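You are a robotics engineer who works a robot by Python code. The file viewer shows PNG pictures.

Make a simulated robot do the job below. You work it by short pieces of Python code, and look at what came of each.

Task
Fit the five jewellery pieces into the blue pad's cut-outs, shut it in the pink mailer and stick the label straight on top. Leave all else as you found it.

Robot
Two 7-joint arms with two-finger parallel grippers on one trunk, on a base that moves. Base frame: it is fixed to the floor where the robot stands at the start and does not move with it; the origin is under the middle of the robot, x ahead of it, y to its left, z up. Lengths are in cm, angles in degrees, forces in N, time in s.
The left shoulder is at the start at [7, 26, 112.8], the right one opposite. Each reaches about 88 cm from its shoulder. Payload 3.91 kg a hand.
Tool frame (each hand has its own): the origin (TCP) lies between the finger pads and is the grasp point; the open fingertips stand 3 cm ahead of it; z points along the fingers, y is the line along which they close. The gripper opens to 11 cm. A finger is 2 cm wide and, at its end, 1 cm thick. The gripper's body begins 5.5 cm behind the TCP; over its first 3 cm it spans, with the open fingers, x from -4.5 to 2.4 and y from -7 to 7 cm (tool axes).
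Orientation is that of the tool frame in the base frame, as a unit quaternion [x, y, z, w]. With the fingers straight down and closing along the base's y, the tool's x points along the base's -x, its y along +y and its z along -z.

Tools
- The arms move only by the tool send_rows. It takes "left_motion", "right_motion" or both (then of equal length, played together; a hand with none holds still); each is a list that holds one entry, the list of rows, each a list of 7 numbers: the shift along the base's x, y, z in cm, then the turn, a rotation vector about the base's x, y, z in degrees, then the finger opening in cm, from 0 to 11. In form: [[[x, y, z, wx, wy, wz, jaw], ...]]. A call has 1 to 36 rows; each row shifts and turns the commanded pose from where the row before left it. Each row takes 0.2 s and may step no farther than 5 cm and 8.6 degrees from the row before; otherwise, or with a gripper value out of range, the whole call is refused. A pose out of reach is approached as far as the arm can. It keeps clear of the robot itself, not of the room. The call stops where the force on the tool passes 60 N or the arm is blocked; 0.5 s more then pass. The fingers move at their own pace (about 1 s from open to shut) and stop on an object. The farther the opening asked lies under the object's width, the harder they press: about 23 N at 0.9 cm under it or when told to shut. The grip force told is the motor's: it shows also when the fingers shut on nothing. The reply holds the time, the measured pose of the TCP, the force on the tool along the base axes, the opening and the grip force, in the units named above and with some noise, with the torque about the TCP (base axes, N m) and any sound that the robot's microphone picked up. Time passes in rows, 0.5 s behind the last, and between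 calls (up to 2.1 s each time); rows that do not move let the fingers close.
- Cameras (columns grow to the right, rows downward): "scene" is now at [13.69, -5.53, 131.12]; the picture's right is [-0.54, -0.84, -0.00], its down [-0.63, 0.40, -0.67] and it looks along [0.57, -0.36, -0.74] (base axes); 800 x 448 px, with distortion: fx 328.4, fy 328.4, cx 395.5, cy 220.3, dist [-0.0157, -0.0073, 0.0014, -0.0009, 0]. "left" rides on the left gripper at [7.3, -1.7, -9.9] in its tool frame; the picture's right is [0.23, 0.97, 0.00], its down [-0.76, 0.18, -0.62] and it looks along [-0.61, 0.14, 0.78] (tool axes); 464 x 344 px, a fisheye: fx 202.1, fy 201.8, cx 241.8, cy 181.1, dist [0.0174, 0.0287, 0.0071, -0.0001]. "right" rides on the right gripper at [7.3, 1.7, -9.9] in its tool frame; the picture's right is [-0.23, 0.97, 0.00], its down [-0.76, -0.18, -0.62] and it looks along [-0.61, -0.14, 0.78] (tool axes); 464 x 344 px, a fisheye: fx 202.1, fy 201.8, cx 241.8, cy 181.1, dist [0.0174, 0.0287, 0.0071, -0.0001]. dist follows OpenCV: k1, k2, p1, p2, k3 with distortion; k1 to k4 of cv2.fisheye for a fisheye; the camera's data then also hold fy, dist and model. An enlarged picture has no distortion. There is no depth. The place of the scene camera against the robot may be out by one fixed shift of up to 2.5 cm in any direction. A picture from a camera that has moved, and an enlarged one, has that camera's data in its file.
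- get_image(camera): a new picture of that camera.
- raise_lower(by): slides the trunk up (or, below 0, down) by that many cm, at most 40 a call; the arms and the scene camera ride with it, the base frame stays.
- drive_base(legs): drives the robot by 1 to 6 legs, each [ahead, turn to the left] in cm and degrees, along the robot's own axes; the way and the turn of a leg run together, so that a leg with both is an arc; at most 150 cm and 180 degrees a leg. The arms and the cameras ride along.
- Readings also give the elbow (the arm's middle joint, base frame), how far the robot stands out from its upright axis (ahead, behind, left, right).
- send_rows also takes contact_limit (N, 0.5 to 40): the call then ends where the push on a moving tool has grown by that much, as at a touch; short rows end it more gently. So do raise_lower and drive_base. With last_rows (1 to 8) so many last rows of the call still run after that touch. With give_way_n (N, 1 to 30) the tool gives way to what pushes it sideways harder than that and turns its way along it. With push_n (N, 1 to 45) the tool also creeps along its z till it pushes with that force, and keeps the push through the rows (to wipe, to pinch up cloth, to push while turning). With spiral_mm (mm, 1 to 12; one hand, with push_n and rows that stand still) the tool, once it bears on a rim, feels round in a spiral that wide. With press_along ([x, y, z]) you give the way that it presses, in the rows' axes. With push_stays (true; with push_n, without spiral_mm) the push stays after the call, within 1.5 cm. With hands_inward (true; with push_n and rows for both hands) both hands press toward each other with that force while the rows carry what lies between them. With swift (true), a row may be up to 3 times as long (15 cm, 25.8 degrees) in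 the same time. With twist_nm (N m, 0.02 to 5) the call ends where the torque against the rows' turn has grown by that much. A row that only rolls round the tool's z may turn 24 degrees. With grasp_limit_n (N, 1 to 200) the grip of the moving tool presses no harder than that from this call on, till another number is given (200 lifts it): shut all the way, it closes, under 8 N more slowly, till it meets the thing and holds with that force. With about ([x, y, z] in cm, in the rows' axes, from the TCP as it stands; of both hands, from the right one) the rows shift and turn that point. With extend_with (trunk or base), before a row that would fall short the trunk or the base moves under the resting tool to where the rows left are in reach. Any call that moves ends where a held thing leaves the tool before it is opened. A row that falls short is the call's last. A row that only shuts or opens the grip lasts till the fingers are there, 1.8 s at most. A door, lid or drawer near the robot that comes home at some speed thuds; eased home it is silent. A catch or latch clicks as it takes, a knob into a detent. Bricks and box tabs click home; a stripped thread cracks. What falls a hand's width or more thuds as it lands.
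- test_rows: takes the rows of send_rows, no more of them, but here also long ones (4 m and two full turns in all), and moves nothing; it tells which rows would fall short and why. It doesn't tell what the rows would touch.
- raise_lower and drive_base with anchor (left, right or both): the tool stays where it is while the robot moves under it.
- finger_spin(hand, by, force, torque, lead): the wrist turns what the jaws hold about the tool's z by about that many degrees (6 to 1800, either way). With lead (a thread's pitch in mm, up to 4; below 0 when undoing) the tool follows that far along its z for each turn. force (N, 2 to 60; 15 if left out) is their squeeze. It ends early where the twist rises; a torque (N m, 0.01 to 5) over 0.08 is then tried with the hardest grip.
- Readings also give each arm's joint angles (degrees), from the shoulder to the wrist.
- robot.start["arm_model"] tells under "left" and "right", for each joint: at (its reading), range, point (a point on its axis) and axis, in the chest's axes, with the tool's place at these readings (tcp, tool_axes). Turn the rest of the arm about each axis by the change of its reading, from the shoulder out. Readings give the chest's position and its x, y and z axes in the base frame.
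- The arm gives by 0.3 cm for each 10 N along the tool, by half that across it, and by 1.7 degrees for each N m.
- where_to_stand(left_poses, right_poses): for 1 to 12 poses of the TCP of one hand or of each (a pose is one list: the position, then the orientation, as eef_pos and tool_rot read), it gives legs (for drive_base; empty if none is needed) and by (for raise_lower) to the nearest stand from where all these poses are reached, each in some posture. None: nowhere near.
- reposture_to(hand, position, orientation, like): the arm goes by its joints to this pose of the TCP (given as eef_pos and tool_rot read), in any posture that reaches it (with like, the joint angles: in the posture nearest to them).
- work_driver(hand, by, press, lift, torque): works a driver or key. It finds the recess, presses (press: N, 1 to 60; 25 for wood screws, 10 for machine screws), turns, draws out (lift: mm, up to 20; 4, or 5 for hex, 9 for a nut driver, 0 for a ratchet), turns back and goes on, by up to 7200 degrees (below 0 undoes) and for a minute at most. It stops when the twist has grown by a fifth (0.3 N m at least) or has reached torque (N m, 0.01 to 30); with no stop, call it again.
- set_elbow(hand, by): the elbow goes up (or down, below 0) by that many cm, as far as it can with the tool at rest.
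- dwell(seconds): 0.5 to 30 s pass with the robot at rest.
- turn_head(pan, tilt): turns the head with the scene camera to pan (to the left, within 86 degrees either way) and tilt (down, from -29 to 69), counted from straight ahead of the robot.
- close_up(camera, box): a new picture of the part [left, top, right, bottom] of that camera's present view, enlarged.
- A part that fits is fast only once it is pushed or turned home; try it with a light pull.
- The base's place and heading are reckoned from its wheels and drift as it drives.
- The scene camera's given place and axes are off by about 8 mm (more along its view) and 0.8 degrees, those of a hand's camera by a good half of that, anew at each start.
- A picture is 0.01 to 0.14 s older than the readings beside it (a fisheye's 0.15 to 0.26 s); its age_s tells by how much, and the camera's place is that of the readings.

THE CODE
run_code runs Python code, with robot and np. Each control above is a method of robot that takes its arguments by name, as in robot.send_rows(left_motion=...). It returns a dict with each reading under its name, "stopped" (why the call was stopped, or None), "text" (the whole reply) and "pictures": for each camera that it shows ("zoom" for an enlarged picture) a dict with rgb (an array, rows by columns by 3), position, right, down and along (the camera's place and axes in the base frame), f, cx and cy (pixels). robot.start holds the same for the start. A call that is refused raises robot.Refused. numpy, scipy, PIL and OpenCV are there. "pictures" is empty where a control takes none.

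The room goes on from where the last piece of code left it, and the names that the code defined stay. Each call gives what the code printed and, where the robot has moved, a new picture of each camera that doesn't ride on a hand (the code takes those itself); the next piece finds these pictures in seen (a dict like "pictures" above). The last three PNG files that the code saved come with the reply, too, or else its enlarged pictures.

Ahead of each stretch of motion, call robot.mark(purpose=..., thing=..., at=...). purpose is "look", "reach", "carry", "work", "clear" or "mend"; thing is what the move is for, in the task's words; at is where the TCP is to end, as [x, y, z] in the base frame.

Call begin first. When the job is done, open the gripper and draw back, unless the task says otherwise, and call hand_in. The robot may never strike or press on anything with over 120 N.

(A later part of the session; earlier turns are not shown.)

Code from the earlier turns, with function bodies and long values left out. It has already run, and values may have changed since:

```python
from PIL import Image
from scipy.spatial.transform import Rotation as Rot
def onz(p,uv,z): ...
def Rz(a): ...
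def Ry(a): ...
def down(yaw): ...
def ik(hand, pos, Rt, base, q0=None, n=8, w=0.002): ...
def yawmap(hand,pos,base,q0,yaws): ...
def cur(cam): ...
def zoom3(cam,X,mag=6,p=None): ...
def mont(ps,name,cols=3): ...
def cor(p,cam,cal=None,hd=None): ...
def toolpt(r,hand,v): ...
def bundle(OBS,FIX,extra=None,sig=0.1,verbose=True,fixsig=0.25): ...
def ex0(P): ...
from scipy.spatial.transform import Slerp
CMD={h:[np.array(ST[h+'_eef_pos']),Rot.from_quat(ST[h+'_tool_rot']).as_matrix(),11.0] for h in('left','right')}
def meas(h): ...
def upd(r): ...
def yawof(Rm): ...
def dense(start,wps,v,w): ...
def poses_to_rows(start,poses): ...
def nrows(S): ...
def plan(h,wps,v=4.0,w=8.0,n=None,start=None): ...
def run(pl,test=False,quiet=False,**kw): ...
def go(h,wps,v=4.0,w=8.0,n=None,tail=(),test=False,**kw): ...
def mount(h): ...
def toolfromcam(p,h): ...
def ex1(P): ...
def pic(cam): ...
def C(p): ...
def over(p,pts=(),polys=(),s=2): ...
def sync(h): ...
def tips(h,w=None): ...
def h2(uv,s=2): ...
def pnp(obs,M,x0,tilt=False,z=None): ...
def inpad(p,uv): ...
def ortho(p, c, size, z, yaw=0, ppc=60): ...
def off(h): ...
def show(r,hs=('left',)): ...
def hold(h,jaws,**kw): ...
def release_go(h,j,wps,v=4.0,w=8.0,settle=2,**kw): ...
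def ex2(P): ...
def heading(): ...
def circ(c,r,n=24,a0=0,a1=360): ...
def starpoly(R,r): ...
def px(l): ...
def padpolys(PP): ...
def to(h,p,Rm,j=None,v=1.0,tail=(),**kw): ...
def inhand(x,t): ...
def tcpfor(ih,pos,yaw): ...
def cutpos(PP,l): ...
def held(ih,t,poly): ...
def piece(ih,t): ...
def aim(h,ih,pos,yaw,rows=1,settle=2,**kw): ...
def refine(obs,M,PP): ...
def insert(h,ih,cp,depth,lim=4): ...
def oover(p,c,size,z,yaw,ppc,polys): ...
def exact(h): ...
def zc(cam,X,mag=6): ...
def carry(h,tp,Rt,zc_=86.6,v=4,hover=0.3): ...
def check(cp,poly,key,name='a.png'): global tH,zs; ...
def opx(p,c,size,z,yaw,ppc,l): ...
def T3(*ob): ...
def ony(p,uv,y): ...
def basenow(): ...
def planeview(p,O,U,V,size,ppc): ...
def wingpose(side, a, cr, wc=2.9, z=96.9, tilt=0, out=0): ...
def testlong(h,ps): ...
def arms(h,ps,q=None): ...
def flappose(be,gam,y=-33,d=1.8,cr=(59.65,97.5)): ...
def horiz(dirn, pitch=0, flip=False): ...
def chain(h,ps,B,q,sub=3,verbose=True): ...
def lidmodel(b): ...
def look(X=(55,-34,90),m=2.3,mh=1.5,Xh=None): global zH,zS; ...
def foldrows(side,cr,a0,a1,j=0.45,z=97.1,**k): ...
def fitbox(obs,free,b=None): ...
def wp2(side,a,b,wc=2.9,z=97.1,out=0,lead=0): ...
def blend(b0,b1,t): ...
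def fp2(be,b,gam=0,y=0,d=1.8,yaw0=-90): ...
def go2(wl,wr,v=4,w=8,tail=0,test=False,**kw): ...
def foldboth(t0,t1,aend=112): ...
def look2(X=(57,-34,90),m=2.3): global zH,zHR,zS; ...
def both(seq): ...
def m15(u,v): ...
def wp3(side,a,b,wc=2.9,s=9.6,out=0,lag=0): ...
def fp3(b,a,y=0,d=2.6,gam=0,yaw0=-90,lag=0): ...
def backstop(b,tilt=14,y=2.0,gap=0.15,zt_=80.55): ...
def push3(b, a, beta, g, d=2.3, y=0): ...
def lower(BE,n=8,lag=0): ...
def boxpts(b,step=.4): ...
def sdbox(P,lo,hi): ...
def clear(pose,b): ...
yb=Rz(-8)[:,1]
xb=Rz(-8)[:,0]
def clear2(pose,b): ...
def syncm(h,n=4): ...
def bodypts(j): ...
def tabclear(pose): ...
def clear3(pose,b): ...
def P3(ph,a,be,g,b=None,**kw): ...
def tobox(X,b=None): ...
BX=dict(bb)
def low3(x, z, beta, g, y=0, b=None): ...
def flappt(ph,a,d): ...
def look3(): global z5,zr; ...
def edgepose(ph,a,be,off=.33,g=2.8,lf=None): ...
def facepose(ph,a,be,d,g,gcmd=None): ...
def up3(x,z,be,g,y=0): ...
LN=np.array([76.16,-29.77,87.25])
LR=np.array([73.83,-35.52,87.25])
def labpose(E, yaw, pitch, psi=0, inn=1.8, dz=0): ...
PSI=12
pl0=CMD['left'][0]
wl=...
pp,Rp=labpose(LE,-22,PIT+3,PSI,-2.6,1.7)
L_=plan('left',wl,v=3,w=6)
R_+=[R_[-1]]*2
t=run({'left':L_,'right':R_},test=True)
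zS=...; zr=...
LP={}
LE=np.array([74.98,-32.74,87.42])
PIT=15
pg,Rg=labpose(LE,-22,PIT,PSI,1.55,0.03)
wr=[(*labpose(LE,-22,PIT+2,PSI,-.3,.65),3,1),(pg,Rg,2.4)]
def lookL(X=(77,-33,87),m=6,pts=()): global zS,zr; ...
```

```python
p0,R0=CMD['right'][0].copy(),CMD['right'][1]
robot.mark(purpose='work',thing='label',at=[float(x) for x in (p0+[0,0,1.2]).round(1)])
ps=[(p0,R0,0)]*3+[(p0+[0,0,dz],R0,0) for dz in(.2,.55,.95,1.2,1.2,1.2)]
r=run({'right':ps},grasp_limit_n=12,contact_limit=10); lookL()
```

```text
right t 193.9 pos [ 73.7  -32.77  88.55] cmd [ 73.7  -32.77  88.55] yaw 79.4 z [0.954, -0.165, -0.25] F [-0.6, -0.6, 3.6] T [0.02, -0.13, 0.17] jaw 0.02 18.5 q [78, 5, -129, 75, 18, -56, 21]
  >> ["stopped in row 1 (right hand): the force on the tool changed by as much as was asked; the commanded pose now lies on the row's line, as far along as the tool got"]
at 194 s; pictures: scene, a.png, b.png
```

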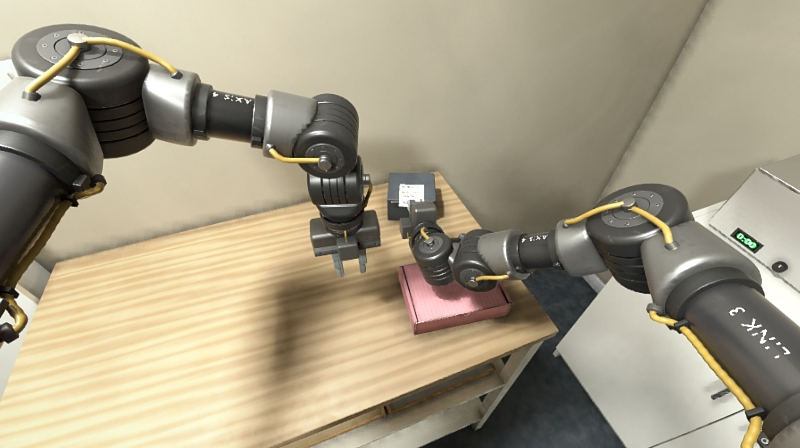

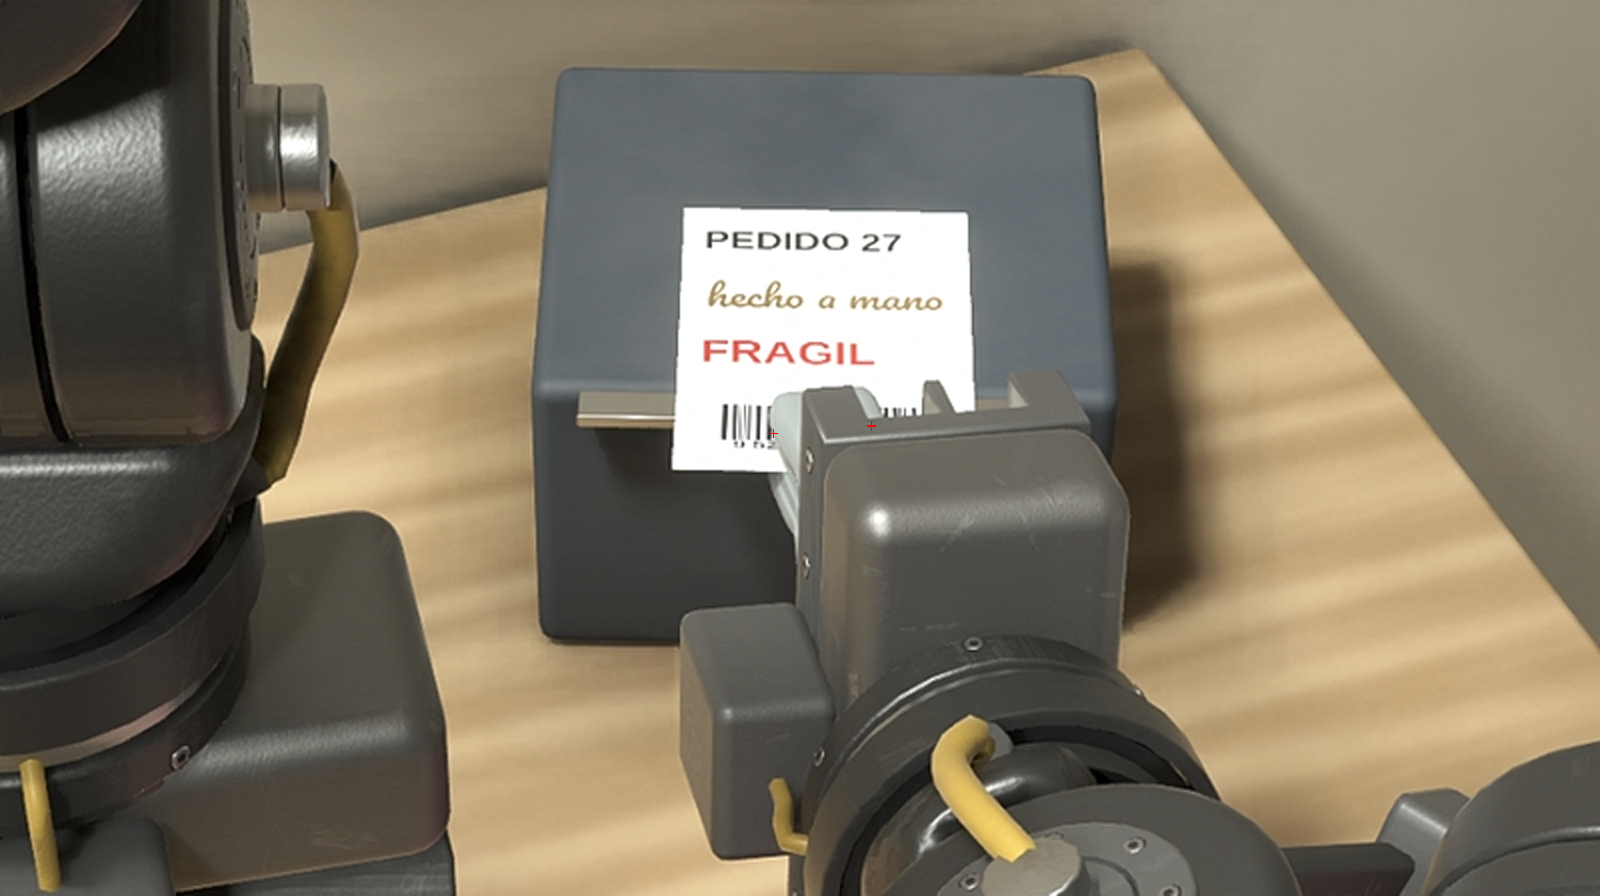

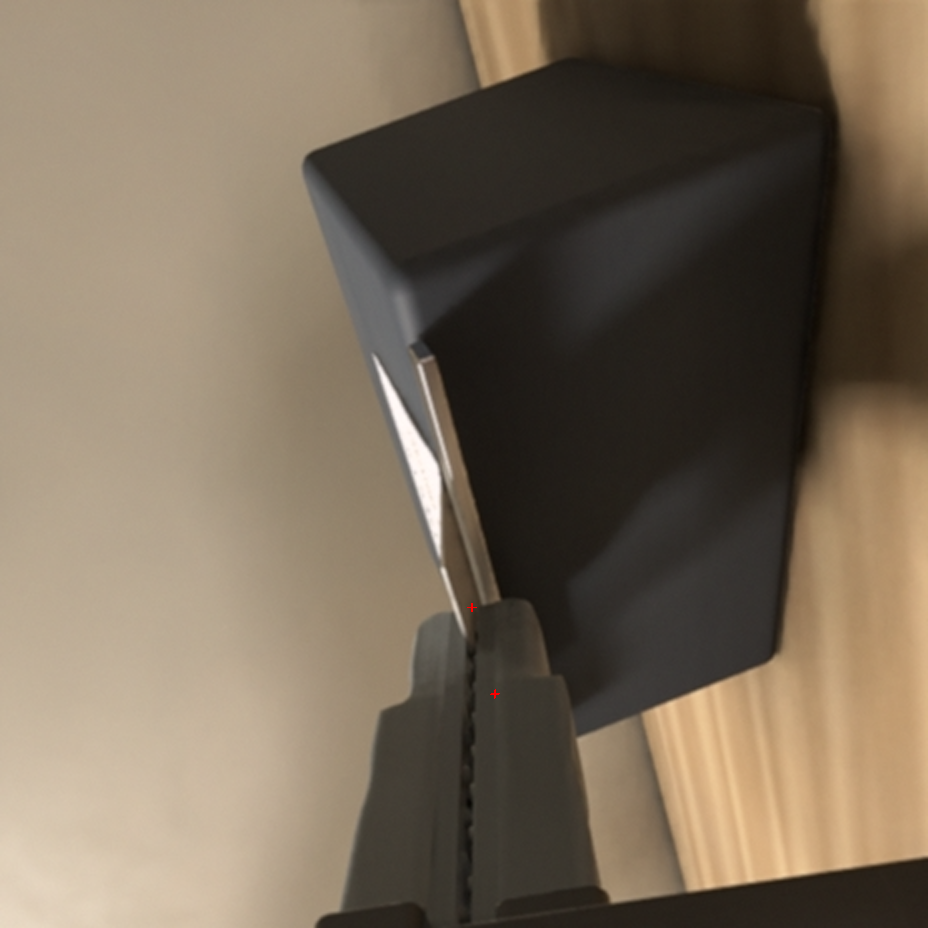

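```python
syncm('right',4); p0,R0=CMD['right'][0].copy(),CMD['right'][1]; xl=Rz(-22)[:,0]
wr=[(p0+xl*.1+[0,0,1.2],R0,0,.5),(p0+xl*.3+[0,0,2.6],R0,0,.7),(p0-xl*.8+[0,0,4.2],R0,0)]
robot.mark(purpose='work',thing='label',at=[float(x) for x in wr[-1][0].round(1)])
r=go('right',wr,v=.6,w=3,tail=[0,0],contact_limit=14); lookL()
```

```text
right t 196.6 pos [ 72.92 -32.46  92.58] cmd [ 72.96 -32.47  92.75] yaw 79.3 z [0.953, -0.167, -0.252] F [0.4, -0.8, -0.5] T [0.01, -0.02, 0.02] jaw 0.02 17.9 q [81, 8, -125, 83, 15, -60, 20]
at 197 s; pictures: scene, a.png, b.png
```

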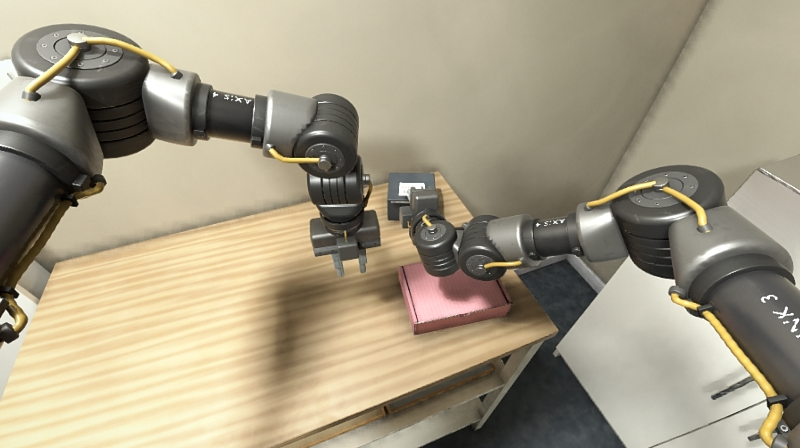

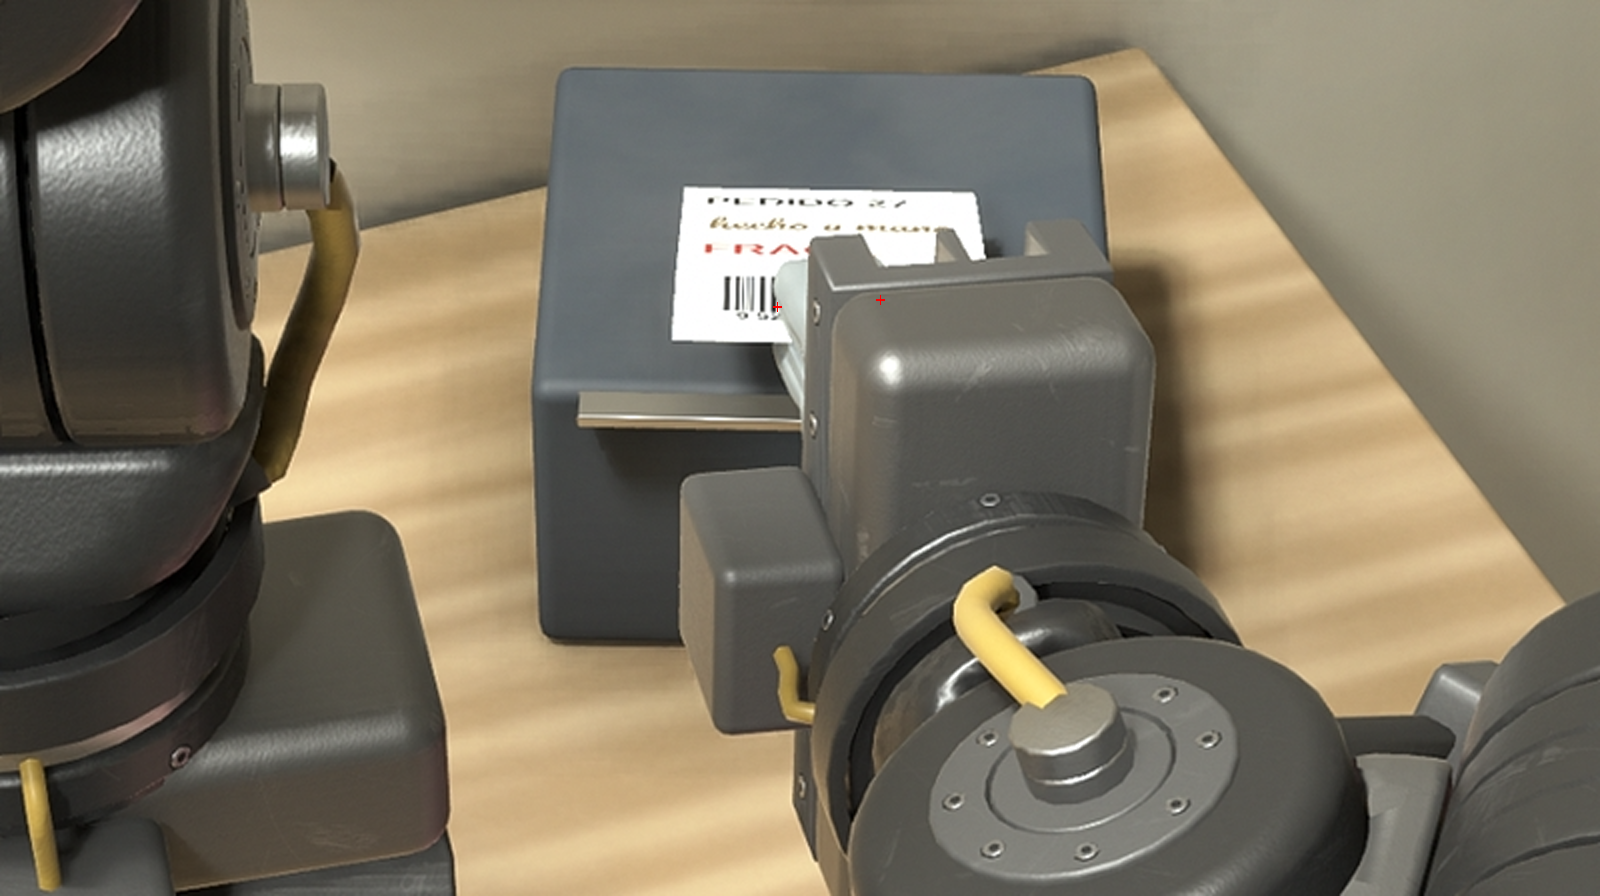

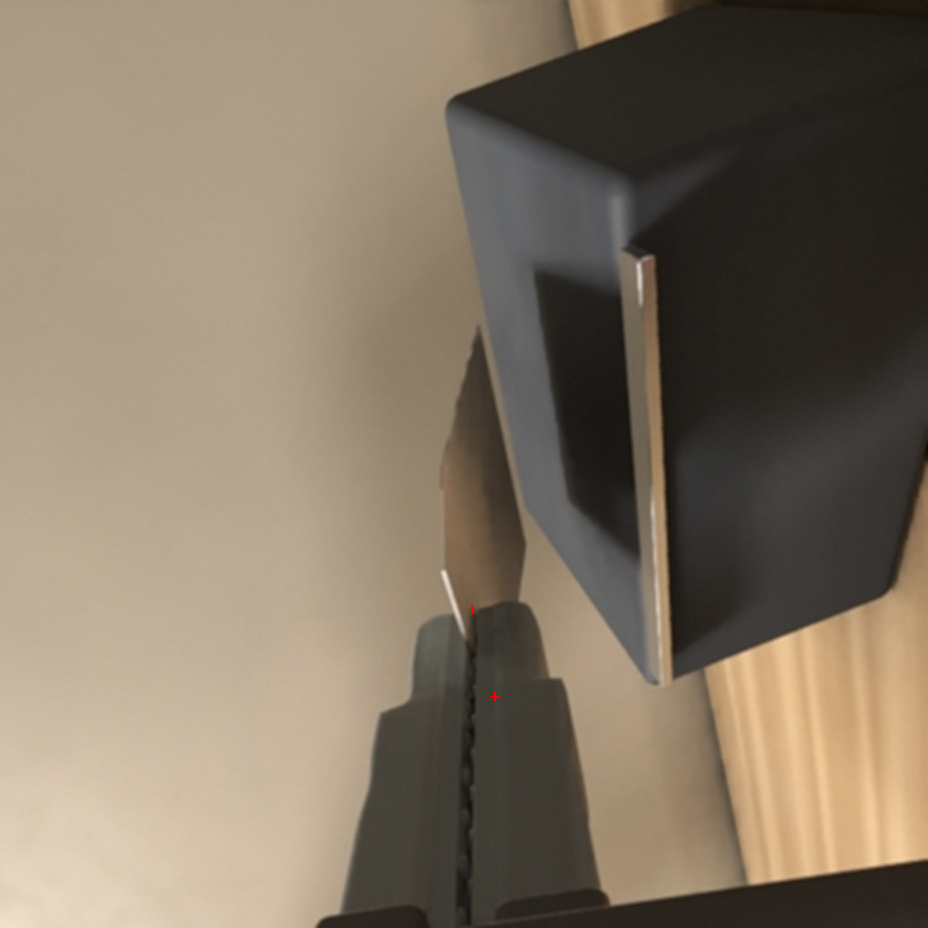

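```python
t_,Rt=exact('right')
for nm,a_,b_ in[('FL',(684,187),(526,546)),('FR',(975,192),(479,324))]:
    X,e=T3((zS,h2(a_)),(zr,h2(b_))); LP[nm]=X; print(nm,X.round(2),e,((X-(t_+3*Rt[:,2]))@Rz(-22)).round(2))
Q=[onz(C(zS),h2(u),88.9) for u in[(684,187),(975,192)]]; print(np.degrees(np.arctan2(*(Q[0]-Q[1])[1::-1]))-90)
z5=zc('scene',(53,-33,84),4.6); Image.fromarray(over(z5,[],[lidmodel(BX)[k] for k in('lid',)])).save('a.png')
```

```text
FL [ 83.3  -32.86  88.99] [0.02 0.02] [ 6.94  2.91 -2.83]
FR [ 81.02 -38.44  89.  ] [0.01 0.01] [ 6.92 -3.12 -2.83]
-22.05331236738779
at 197 s; pictures: a.png
```

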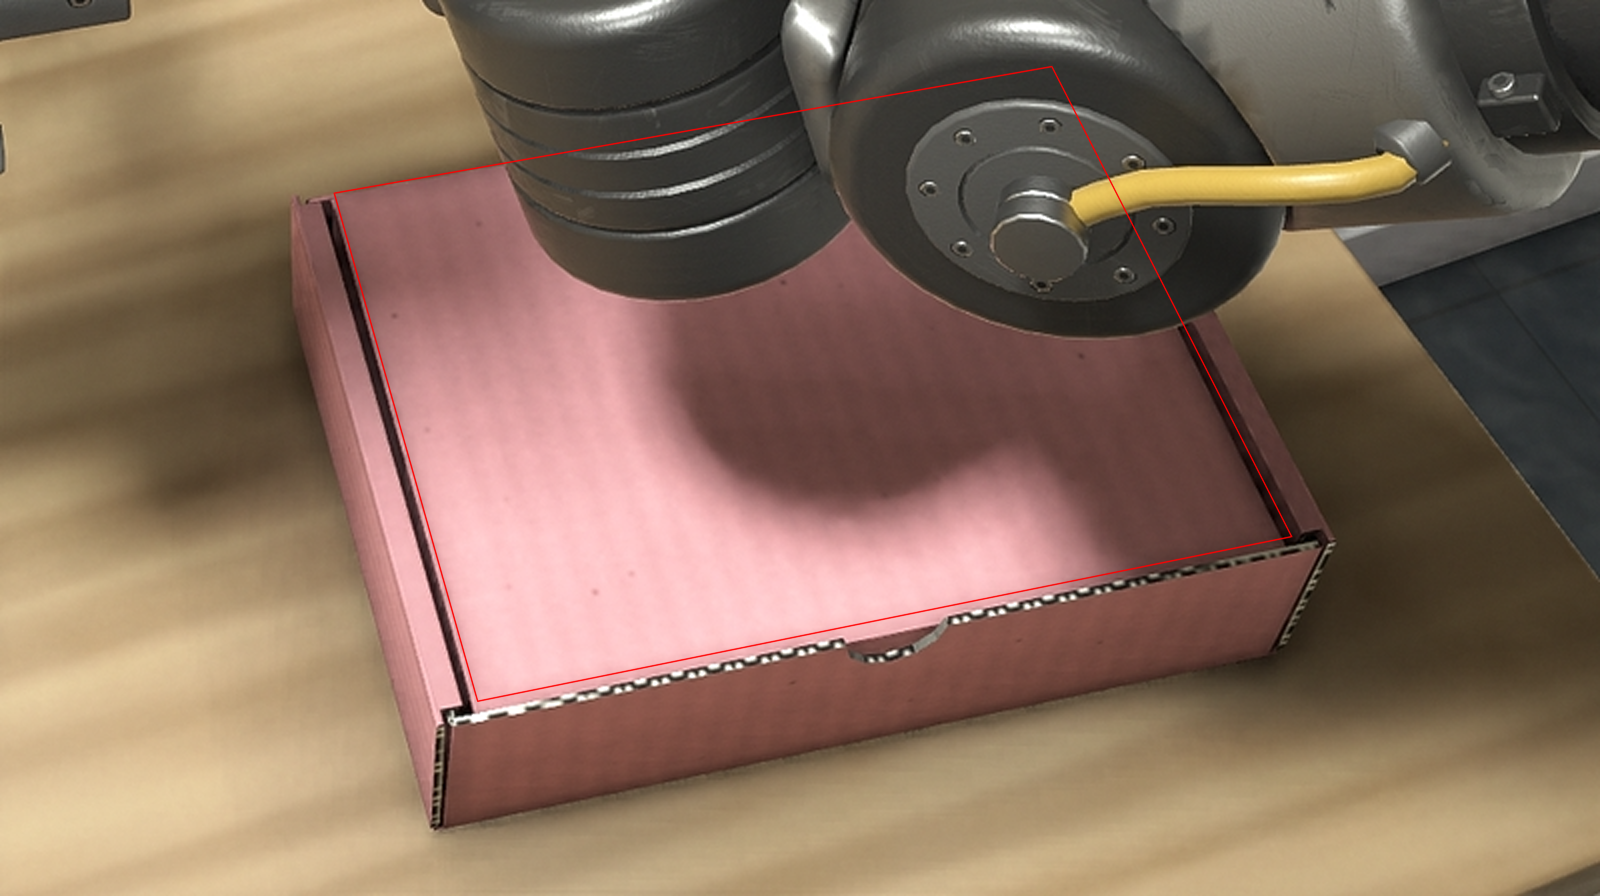

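```python
Q=[onz(C(z5),h2(u),84.78) for u in[(462,719),(1310,547),(320,202),(453,706)]]
print('front edge yaw',np.degrees(np.arctan2(*(Q[0]-Q[1])[1::-1]))-90,'side yaw',np.degrees(np.arctan2(*(Q[2]-Q[3])[1::-1])))
syncm('right',6); syncm('left')
H0=np.array([BX['x'],BX['y'],0]); 
def bpt(x,y,z): return H0+xb*x+yb*y+[0,0,z]
Rrel=(Rz(-22)@Ry(15)).T@CMD['right'][1]
def lab2(x,z,pit,yaw=-8,y=.1,j=0): Rt=Rz(yaw)@Ry(pit)@Rrel; return bpt(x,y,z)-3*Rt[:,2],Rt,j
wr=[(*lab2(2,91.6,12.5,-14,2),6),lab2(-9.1,88.2,10)]
R_=plan('right',wr,v=2.4,w=4)
L_=[tuple(CMD['left'])]*8+plan('left',[(bpt(-3.2,0,92),down(-188),3)],v=3,w=4); L_+=[L_[-1]]
t=run({'left':L_,'right':R_},test=True)
if 'every row is in reach' in t:
    robot.mark(purpose='carry',thing='label',at=[float(x) for x in lab2(-9.2,86.5,10)[0].round(1)])
    r=run({'left':L_,'right':R_})
    tg=[bpt(x,y,84.8) for x,y in[(-1.95,3),(-1.95,-3),(-10.95,-3),(-10.95,3)]]
    lookL((54,-33.5,85),4.6,tg)
```

```text
front edge yaw -8.009416775293303 side yaw -8.612921043630024
18 rows: every row is in reach
left t 200.4 pos [ 57.85 -34.05  91.94] cmd [ 57.9 -34.   92. ] yaw 172.1 z [0.0, -0.002, -1.0] F [0.5, -0.2, -0.7] T [-0.02, 0.0, 0.01] jaw 3.0 0.0 q [97, -18, -117, 53, -70, 23, 1]
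right t 200.4 pos [ 49.11 -33.2   88.86] cmd [ 49.12 -33.28  88.7 ] yaw 93.4 z [0.983, 0.066, -0.169] F [-0.6, -0.3, 0.1] T [-0.01, -0.03, 0.0] jaw 0.02 18.2 q [56, 31, -129, 119, 78, -37, -57]
at 200 s; pictures: scene, a.png, b.png
```

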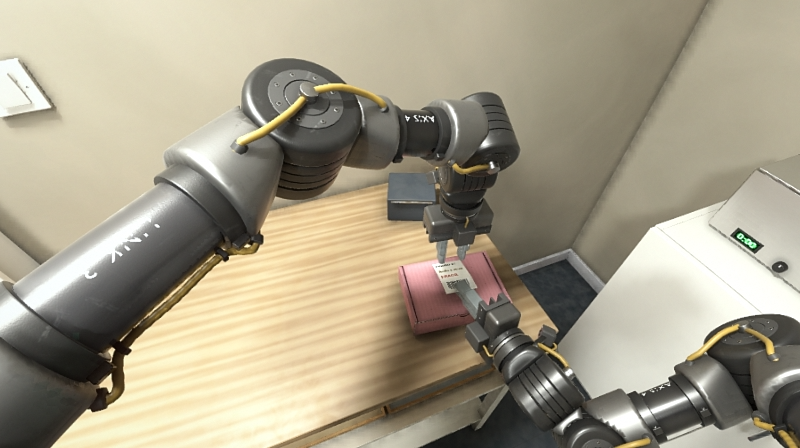

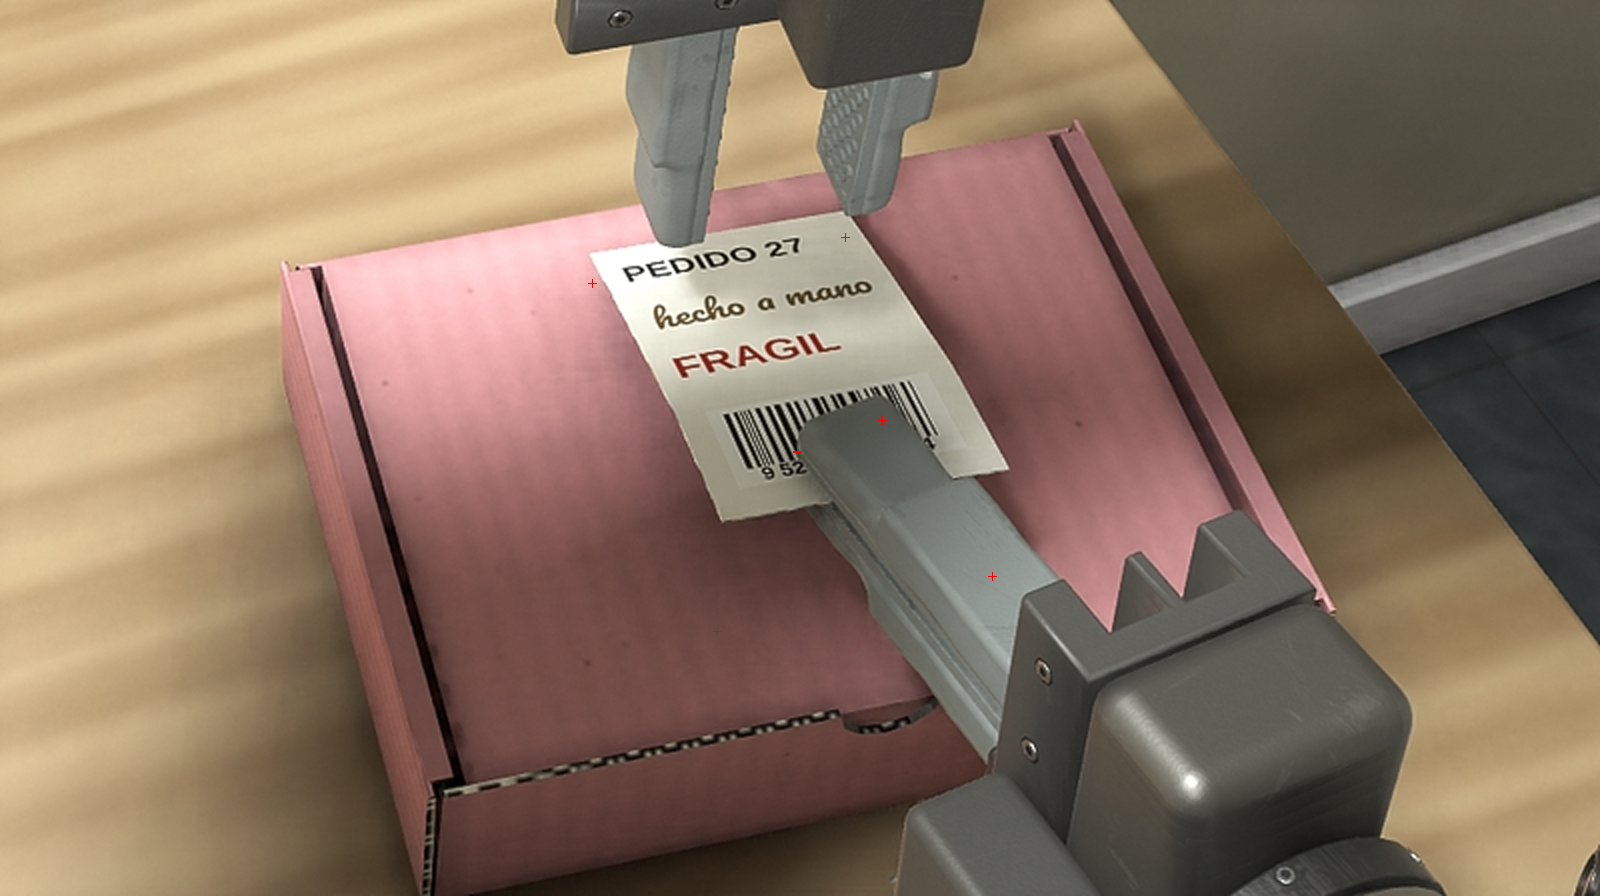

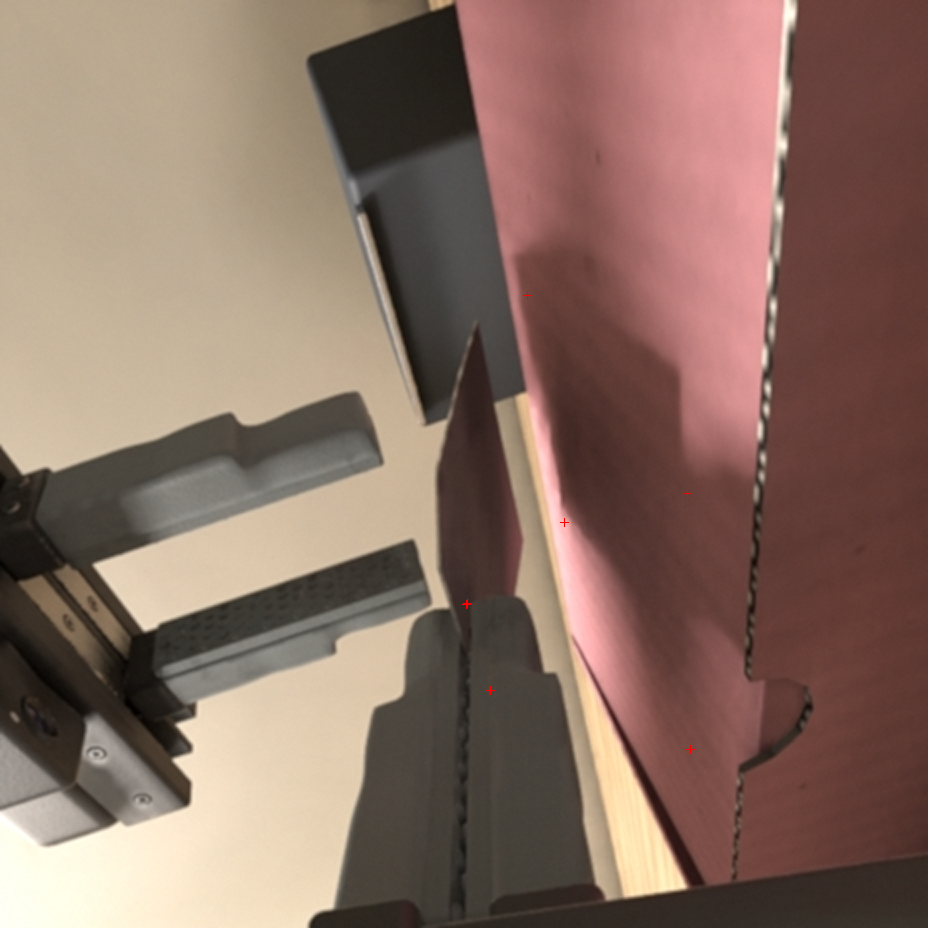

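```python
ang=lambda a,b: np.degrees(np.arctan2(*(np.array(a)-b)[1::-1]))
for nm,a_,b_ in[('FL',(590,254),(523,544)),('FR',(851,210),(477,321))]:
    X,e=T3((zS,h2(a_)),(zr,h2(b_))); print(nm,X.round(2),e,tobox(X).round(2))
O=lambda u,z: onz(C(zS),h2(u),z)
print('far',ang(O((590,254),86.1),O((842,211.5),86.1))-90,'near',ang(O((721,521),88.55),O((1008,469),88.55))-90, tobox([O((721,521),88.55),O((1008,469),88.55)]).round(2))
print('box back',ang(O((322,266),84.87),O((1049,136),84.87))-90,'front',ang(O((446,794),84.78),O((836,714),84.78))-90,'left',ang(O((311,267),84.85),O((451,779),84.85)),'right',ang(O((1059,134),84.85),O((1250,512),84.85)))
print(tobox([O((322,266),84.87),O((1049,136),84.87),O((451,779),84.85)]).round(2)); print(tobox(tips('right')).round(2))
```

```text
FL [ 59.46 -31.01  86.1 ] [0.01 0.01] [-2.08  3.18  1.32]
FR [ 58.55 -37.03  86.06] [0.01 0.01] [-2.14 -2.91  1.28]
far -8.653598783427796 near -8.691809233307723 [[-10.64   3.21   3.77]
 [-10.71  -2.77   3.77]]
box back -7.868797508043755 front -7.885493141103453 left -8.196333570190747 right -8.30769893561218
[[ -0.25   8.88   0.09]
 [ -0.21  -8.67   0.09]
 [-13.     9.17   0.07]]
[[-8.93 -0.8   3.51]
 [-9.33  1.16  3.6 ]
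 [-9.32  1.16  3.62]
 [-8.93 -0.8   3.53]]
at 200 s; pictures: none, as the robot has not moved
```

```python
syncm('right',6); syncm('left',4)
Rrel=(Rz(-8.6)@Ry(10)).T@CMD['right'][1]
R_=plan('right',[lab2(-9.2,86.5,10,-8,.17)],v=.6,w=3)
L_=plan('left',[(bpt(-3.4,.1,88.6),down(-188),3)],v=.7,w=3)
r=run({'left':L_,'right':R_},contact_limit=8)
robot.mark(purpose='work',thing='label',at=[float(x) for x in bpt(-3.4,.1,87.7).round(1)])
r=run({'left':[(bpt(-3.4,.1,z),down(-188),3) for z in(88.3,88.05,87.85,87.7,87.55,87.45,87.45,87.45)]},contact_limit=6); show(r,('right',))
lookL((54,-33.5,85),4.6,tg)
```

```text
left t 202.4 pos [ 57.75 -33.8   88.62] cmd [ 57.72 -33.88  88.6 ] yaw 172.0 z [0.002, -0.002, -1.0] F [-1.3, 0.2, 0.7] T [-0.04, 0.02, -0.01] jaw 3.0 0.0 q [93, -18, -119, 52, -67, 20, 1]
right t 202.4 pos [ 48.99 -33.36  86.76] cmd [ 49.04 -33.23  87.01] yaw 93.9 z [0.983, 0.074, -0.171] F [0.7, -0.2, -0.8] T [-0.03, 0.0, 0.03] jaw 0.02 18.1 q [48, 34, -118, 116, 68, -33, -56]
left t 204.3 pos [ 57.72 -33.82  87.82] cmd [ 57.72 -33.82  87.82] yaw 172.1 z [0.001, -0.003, -1.0] F [-0.9, 0.3, 1.1] T [0.01, 0.01, 0.02] jaw 2.99 0.1 q [92, -18, -119, 51, -67, 20, 1]
  >> ["stopped in row 7 (left hand): the force on the tool changed by as much as was asked; the commanded pose now lies on the row's line, as far along as the tool got"]
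right t 204.3 pos [ 49.01 -33.36  86.75] cmd [ 49.04 -33.23  87.01] yaw 93.9 z [0.982, 0.074, -0.171] F [0.8, -1.4, -1.0] T [-0.03, -0.02, 0.0] jaw 0.02 18.3 q [48, 34, -118, 116, 68, -33, -55]
  >> ["stopped in row 7 (left hand): the force on the tool changed by as much as was asked; the commanded pose now lies on the row's line, as far along as the tool got"]
at 204 s; pictures: scene, a.png, b.png
```

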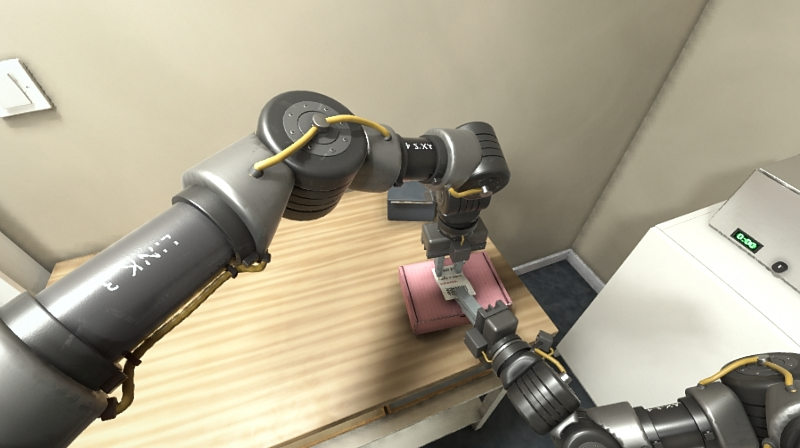

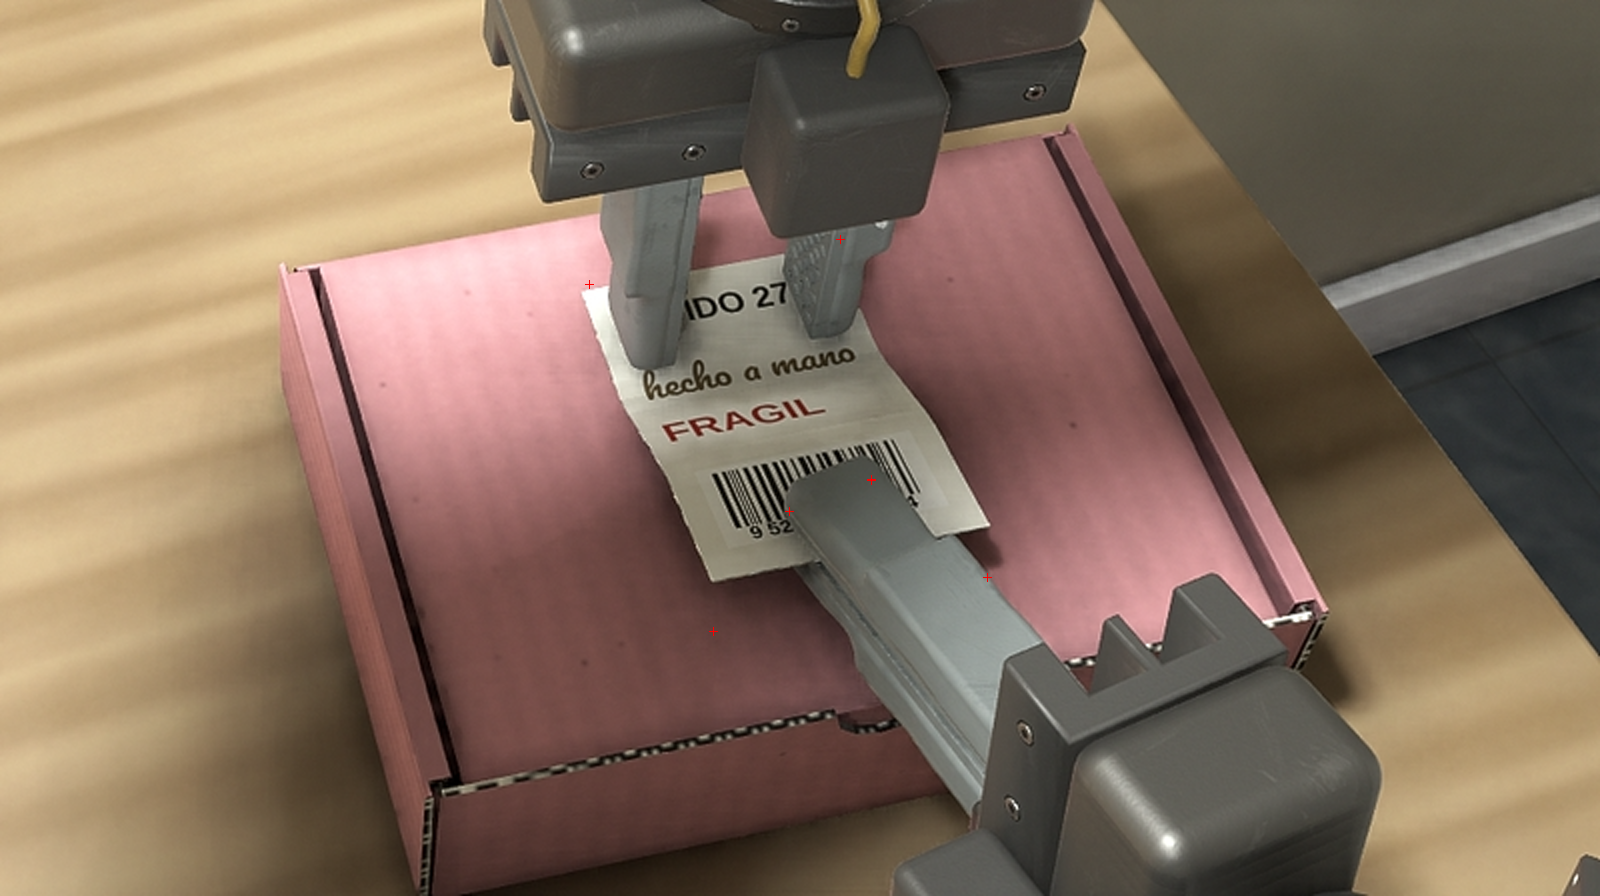

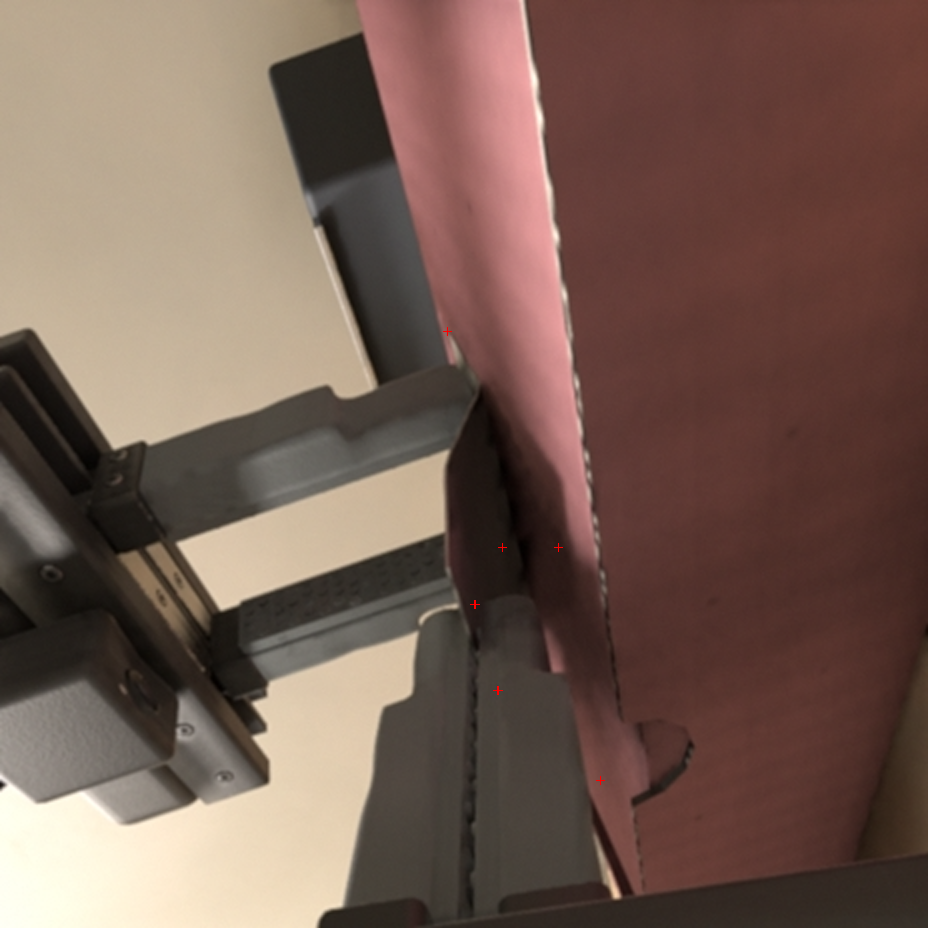

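```python
print('far',ang(O((582,290),84.85),O((784,254),84.85))-90,'near',ang(O((712,581),86.45),O((989,526),86.45))-90)
syncm('right',6); syncm('left',6)
p0,R0=CMD['right'][0].copy(),CMD['right'][1]; l0=CMD['left'][0].copy()
R_=[(p0+xb*.15+[0,0,.35],R0,0),(p0+xb*.2+[0,0,.65],R0,1.3),(p0+xb*.1+[0,0,.7],R0,1.3),(p0-xb*.3+[0,0,.72],R0,1.3),(p0-xb*1.1+[0,0,.8],R0,1.3),(p0-xb*2.1+[0,0,.9],R0,1.3),(p0-xb*3.2+[0,0,1.2],R0,1.3),(p0-xb*4.2+[0,0,1.6],R0,1.3),(p0-xb*4.6+[0,0,1.8],R0,1.3)]; R_+=[R_[-1]]
L_=[(l0-[0,0,.13],CMD['left'][1],3)]
t=run({'left':L_,'right':R_},test=True)
if 'every row is in reach' in t:
    robot.mark(purpose='clear',thing='label',at=[float(x) for x in R_[-1][0].round(1)])
    r=run({'left':L_,'right':R_}); lookL((54,-33.5,85),4.6,tg)
```

```text
far -8.126722401473145 near -7.816737454452905
10 rows: every row is in reach
left t 206.4 pos [ 57.71 -33.83  87.79] cmd [ 57.72 -33.82  87.69] yaw 172.1 z [0.002, -0.003, -1.0] F [-1.1, 0.5, 2.4] T [0.06, -0.02, 0.01] jaw 2.99 0.1 q [92, -19, -119, 51, -67, 20, 1]
right t 206.4 pos [ 44.57 -32.61  88.57] cmd [ 44.46 -32.72  88.55] yaw 94.0 z [0.982, 0.076, -0.17] F [-0.8, 0.5, -0.6] T [0.01, 0.01, 0.02] jaw 1.38 0.1 q [39, 39, -110, 126, 68, -30, -68]
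at 206 s; pictures: scene, a.png, b.png
```

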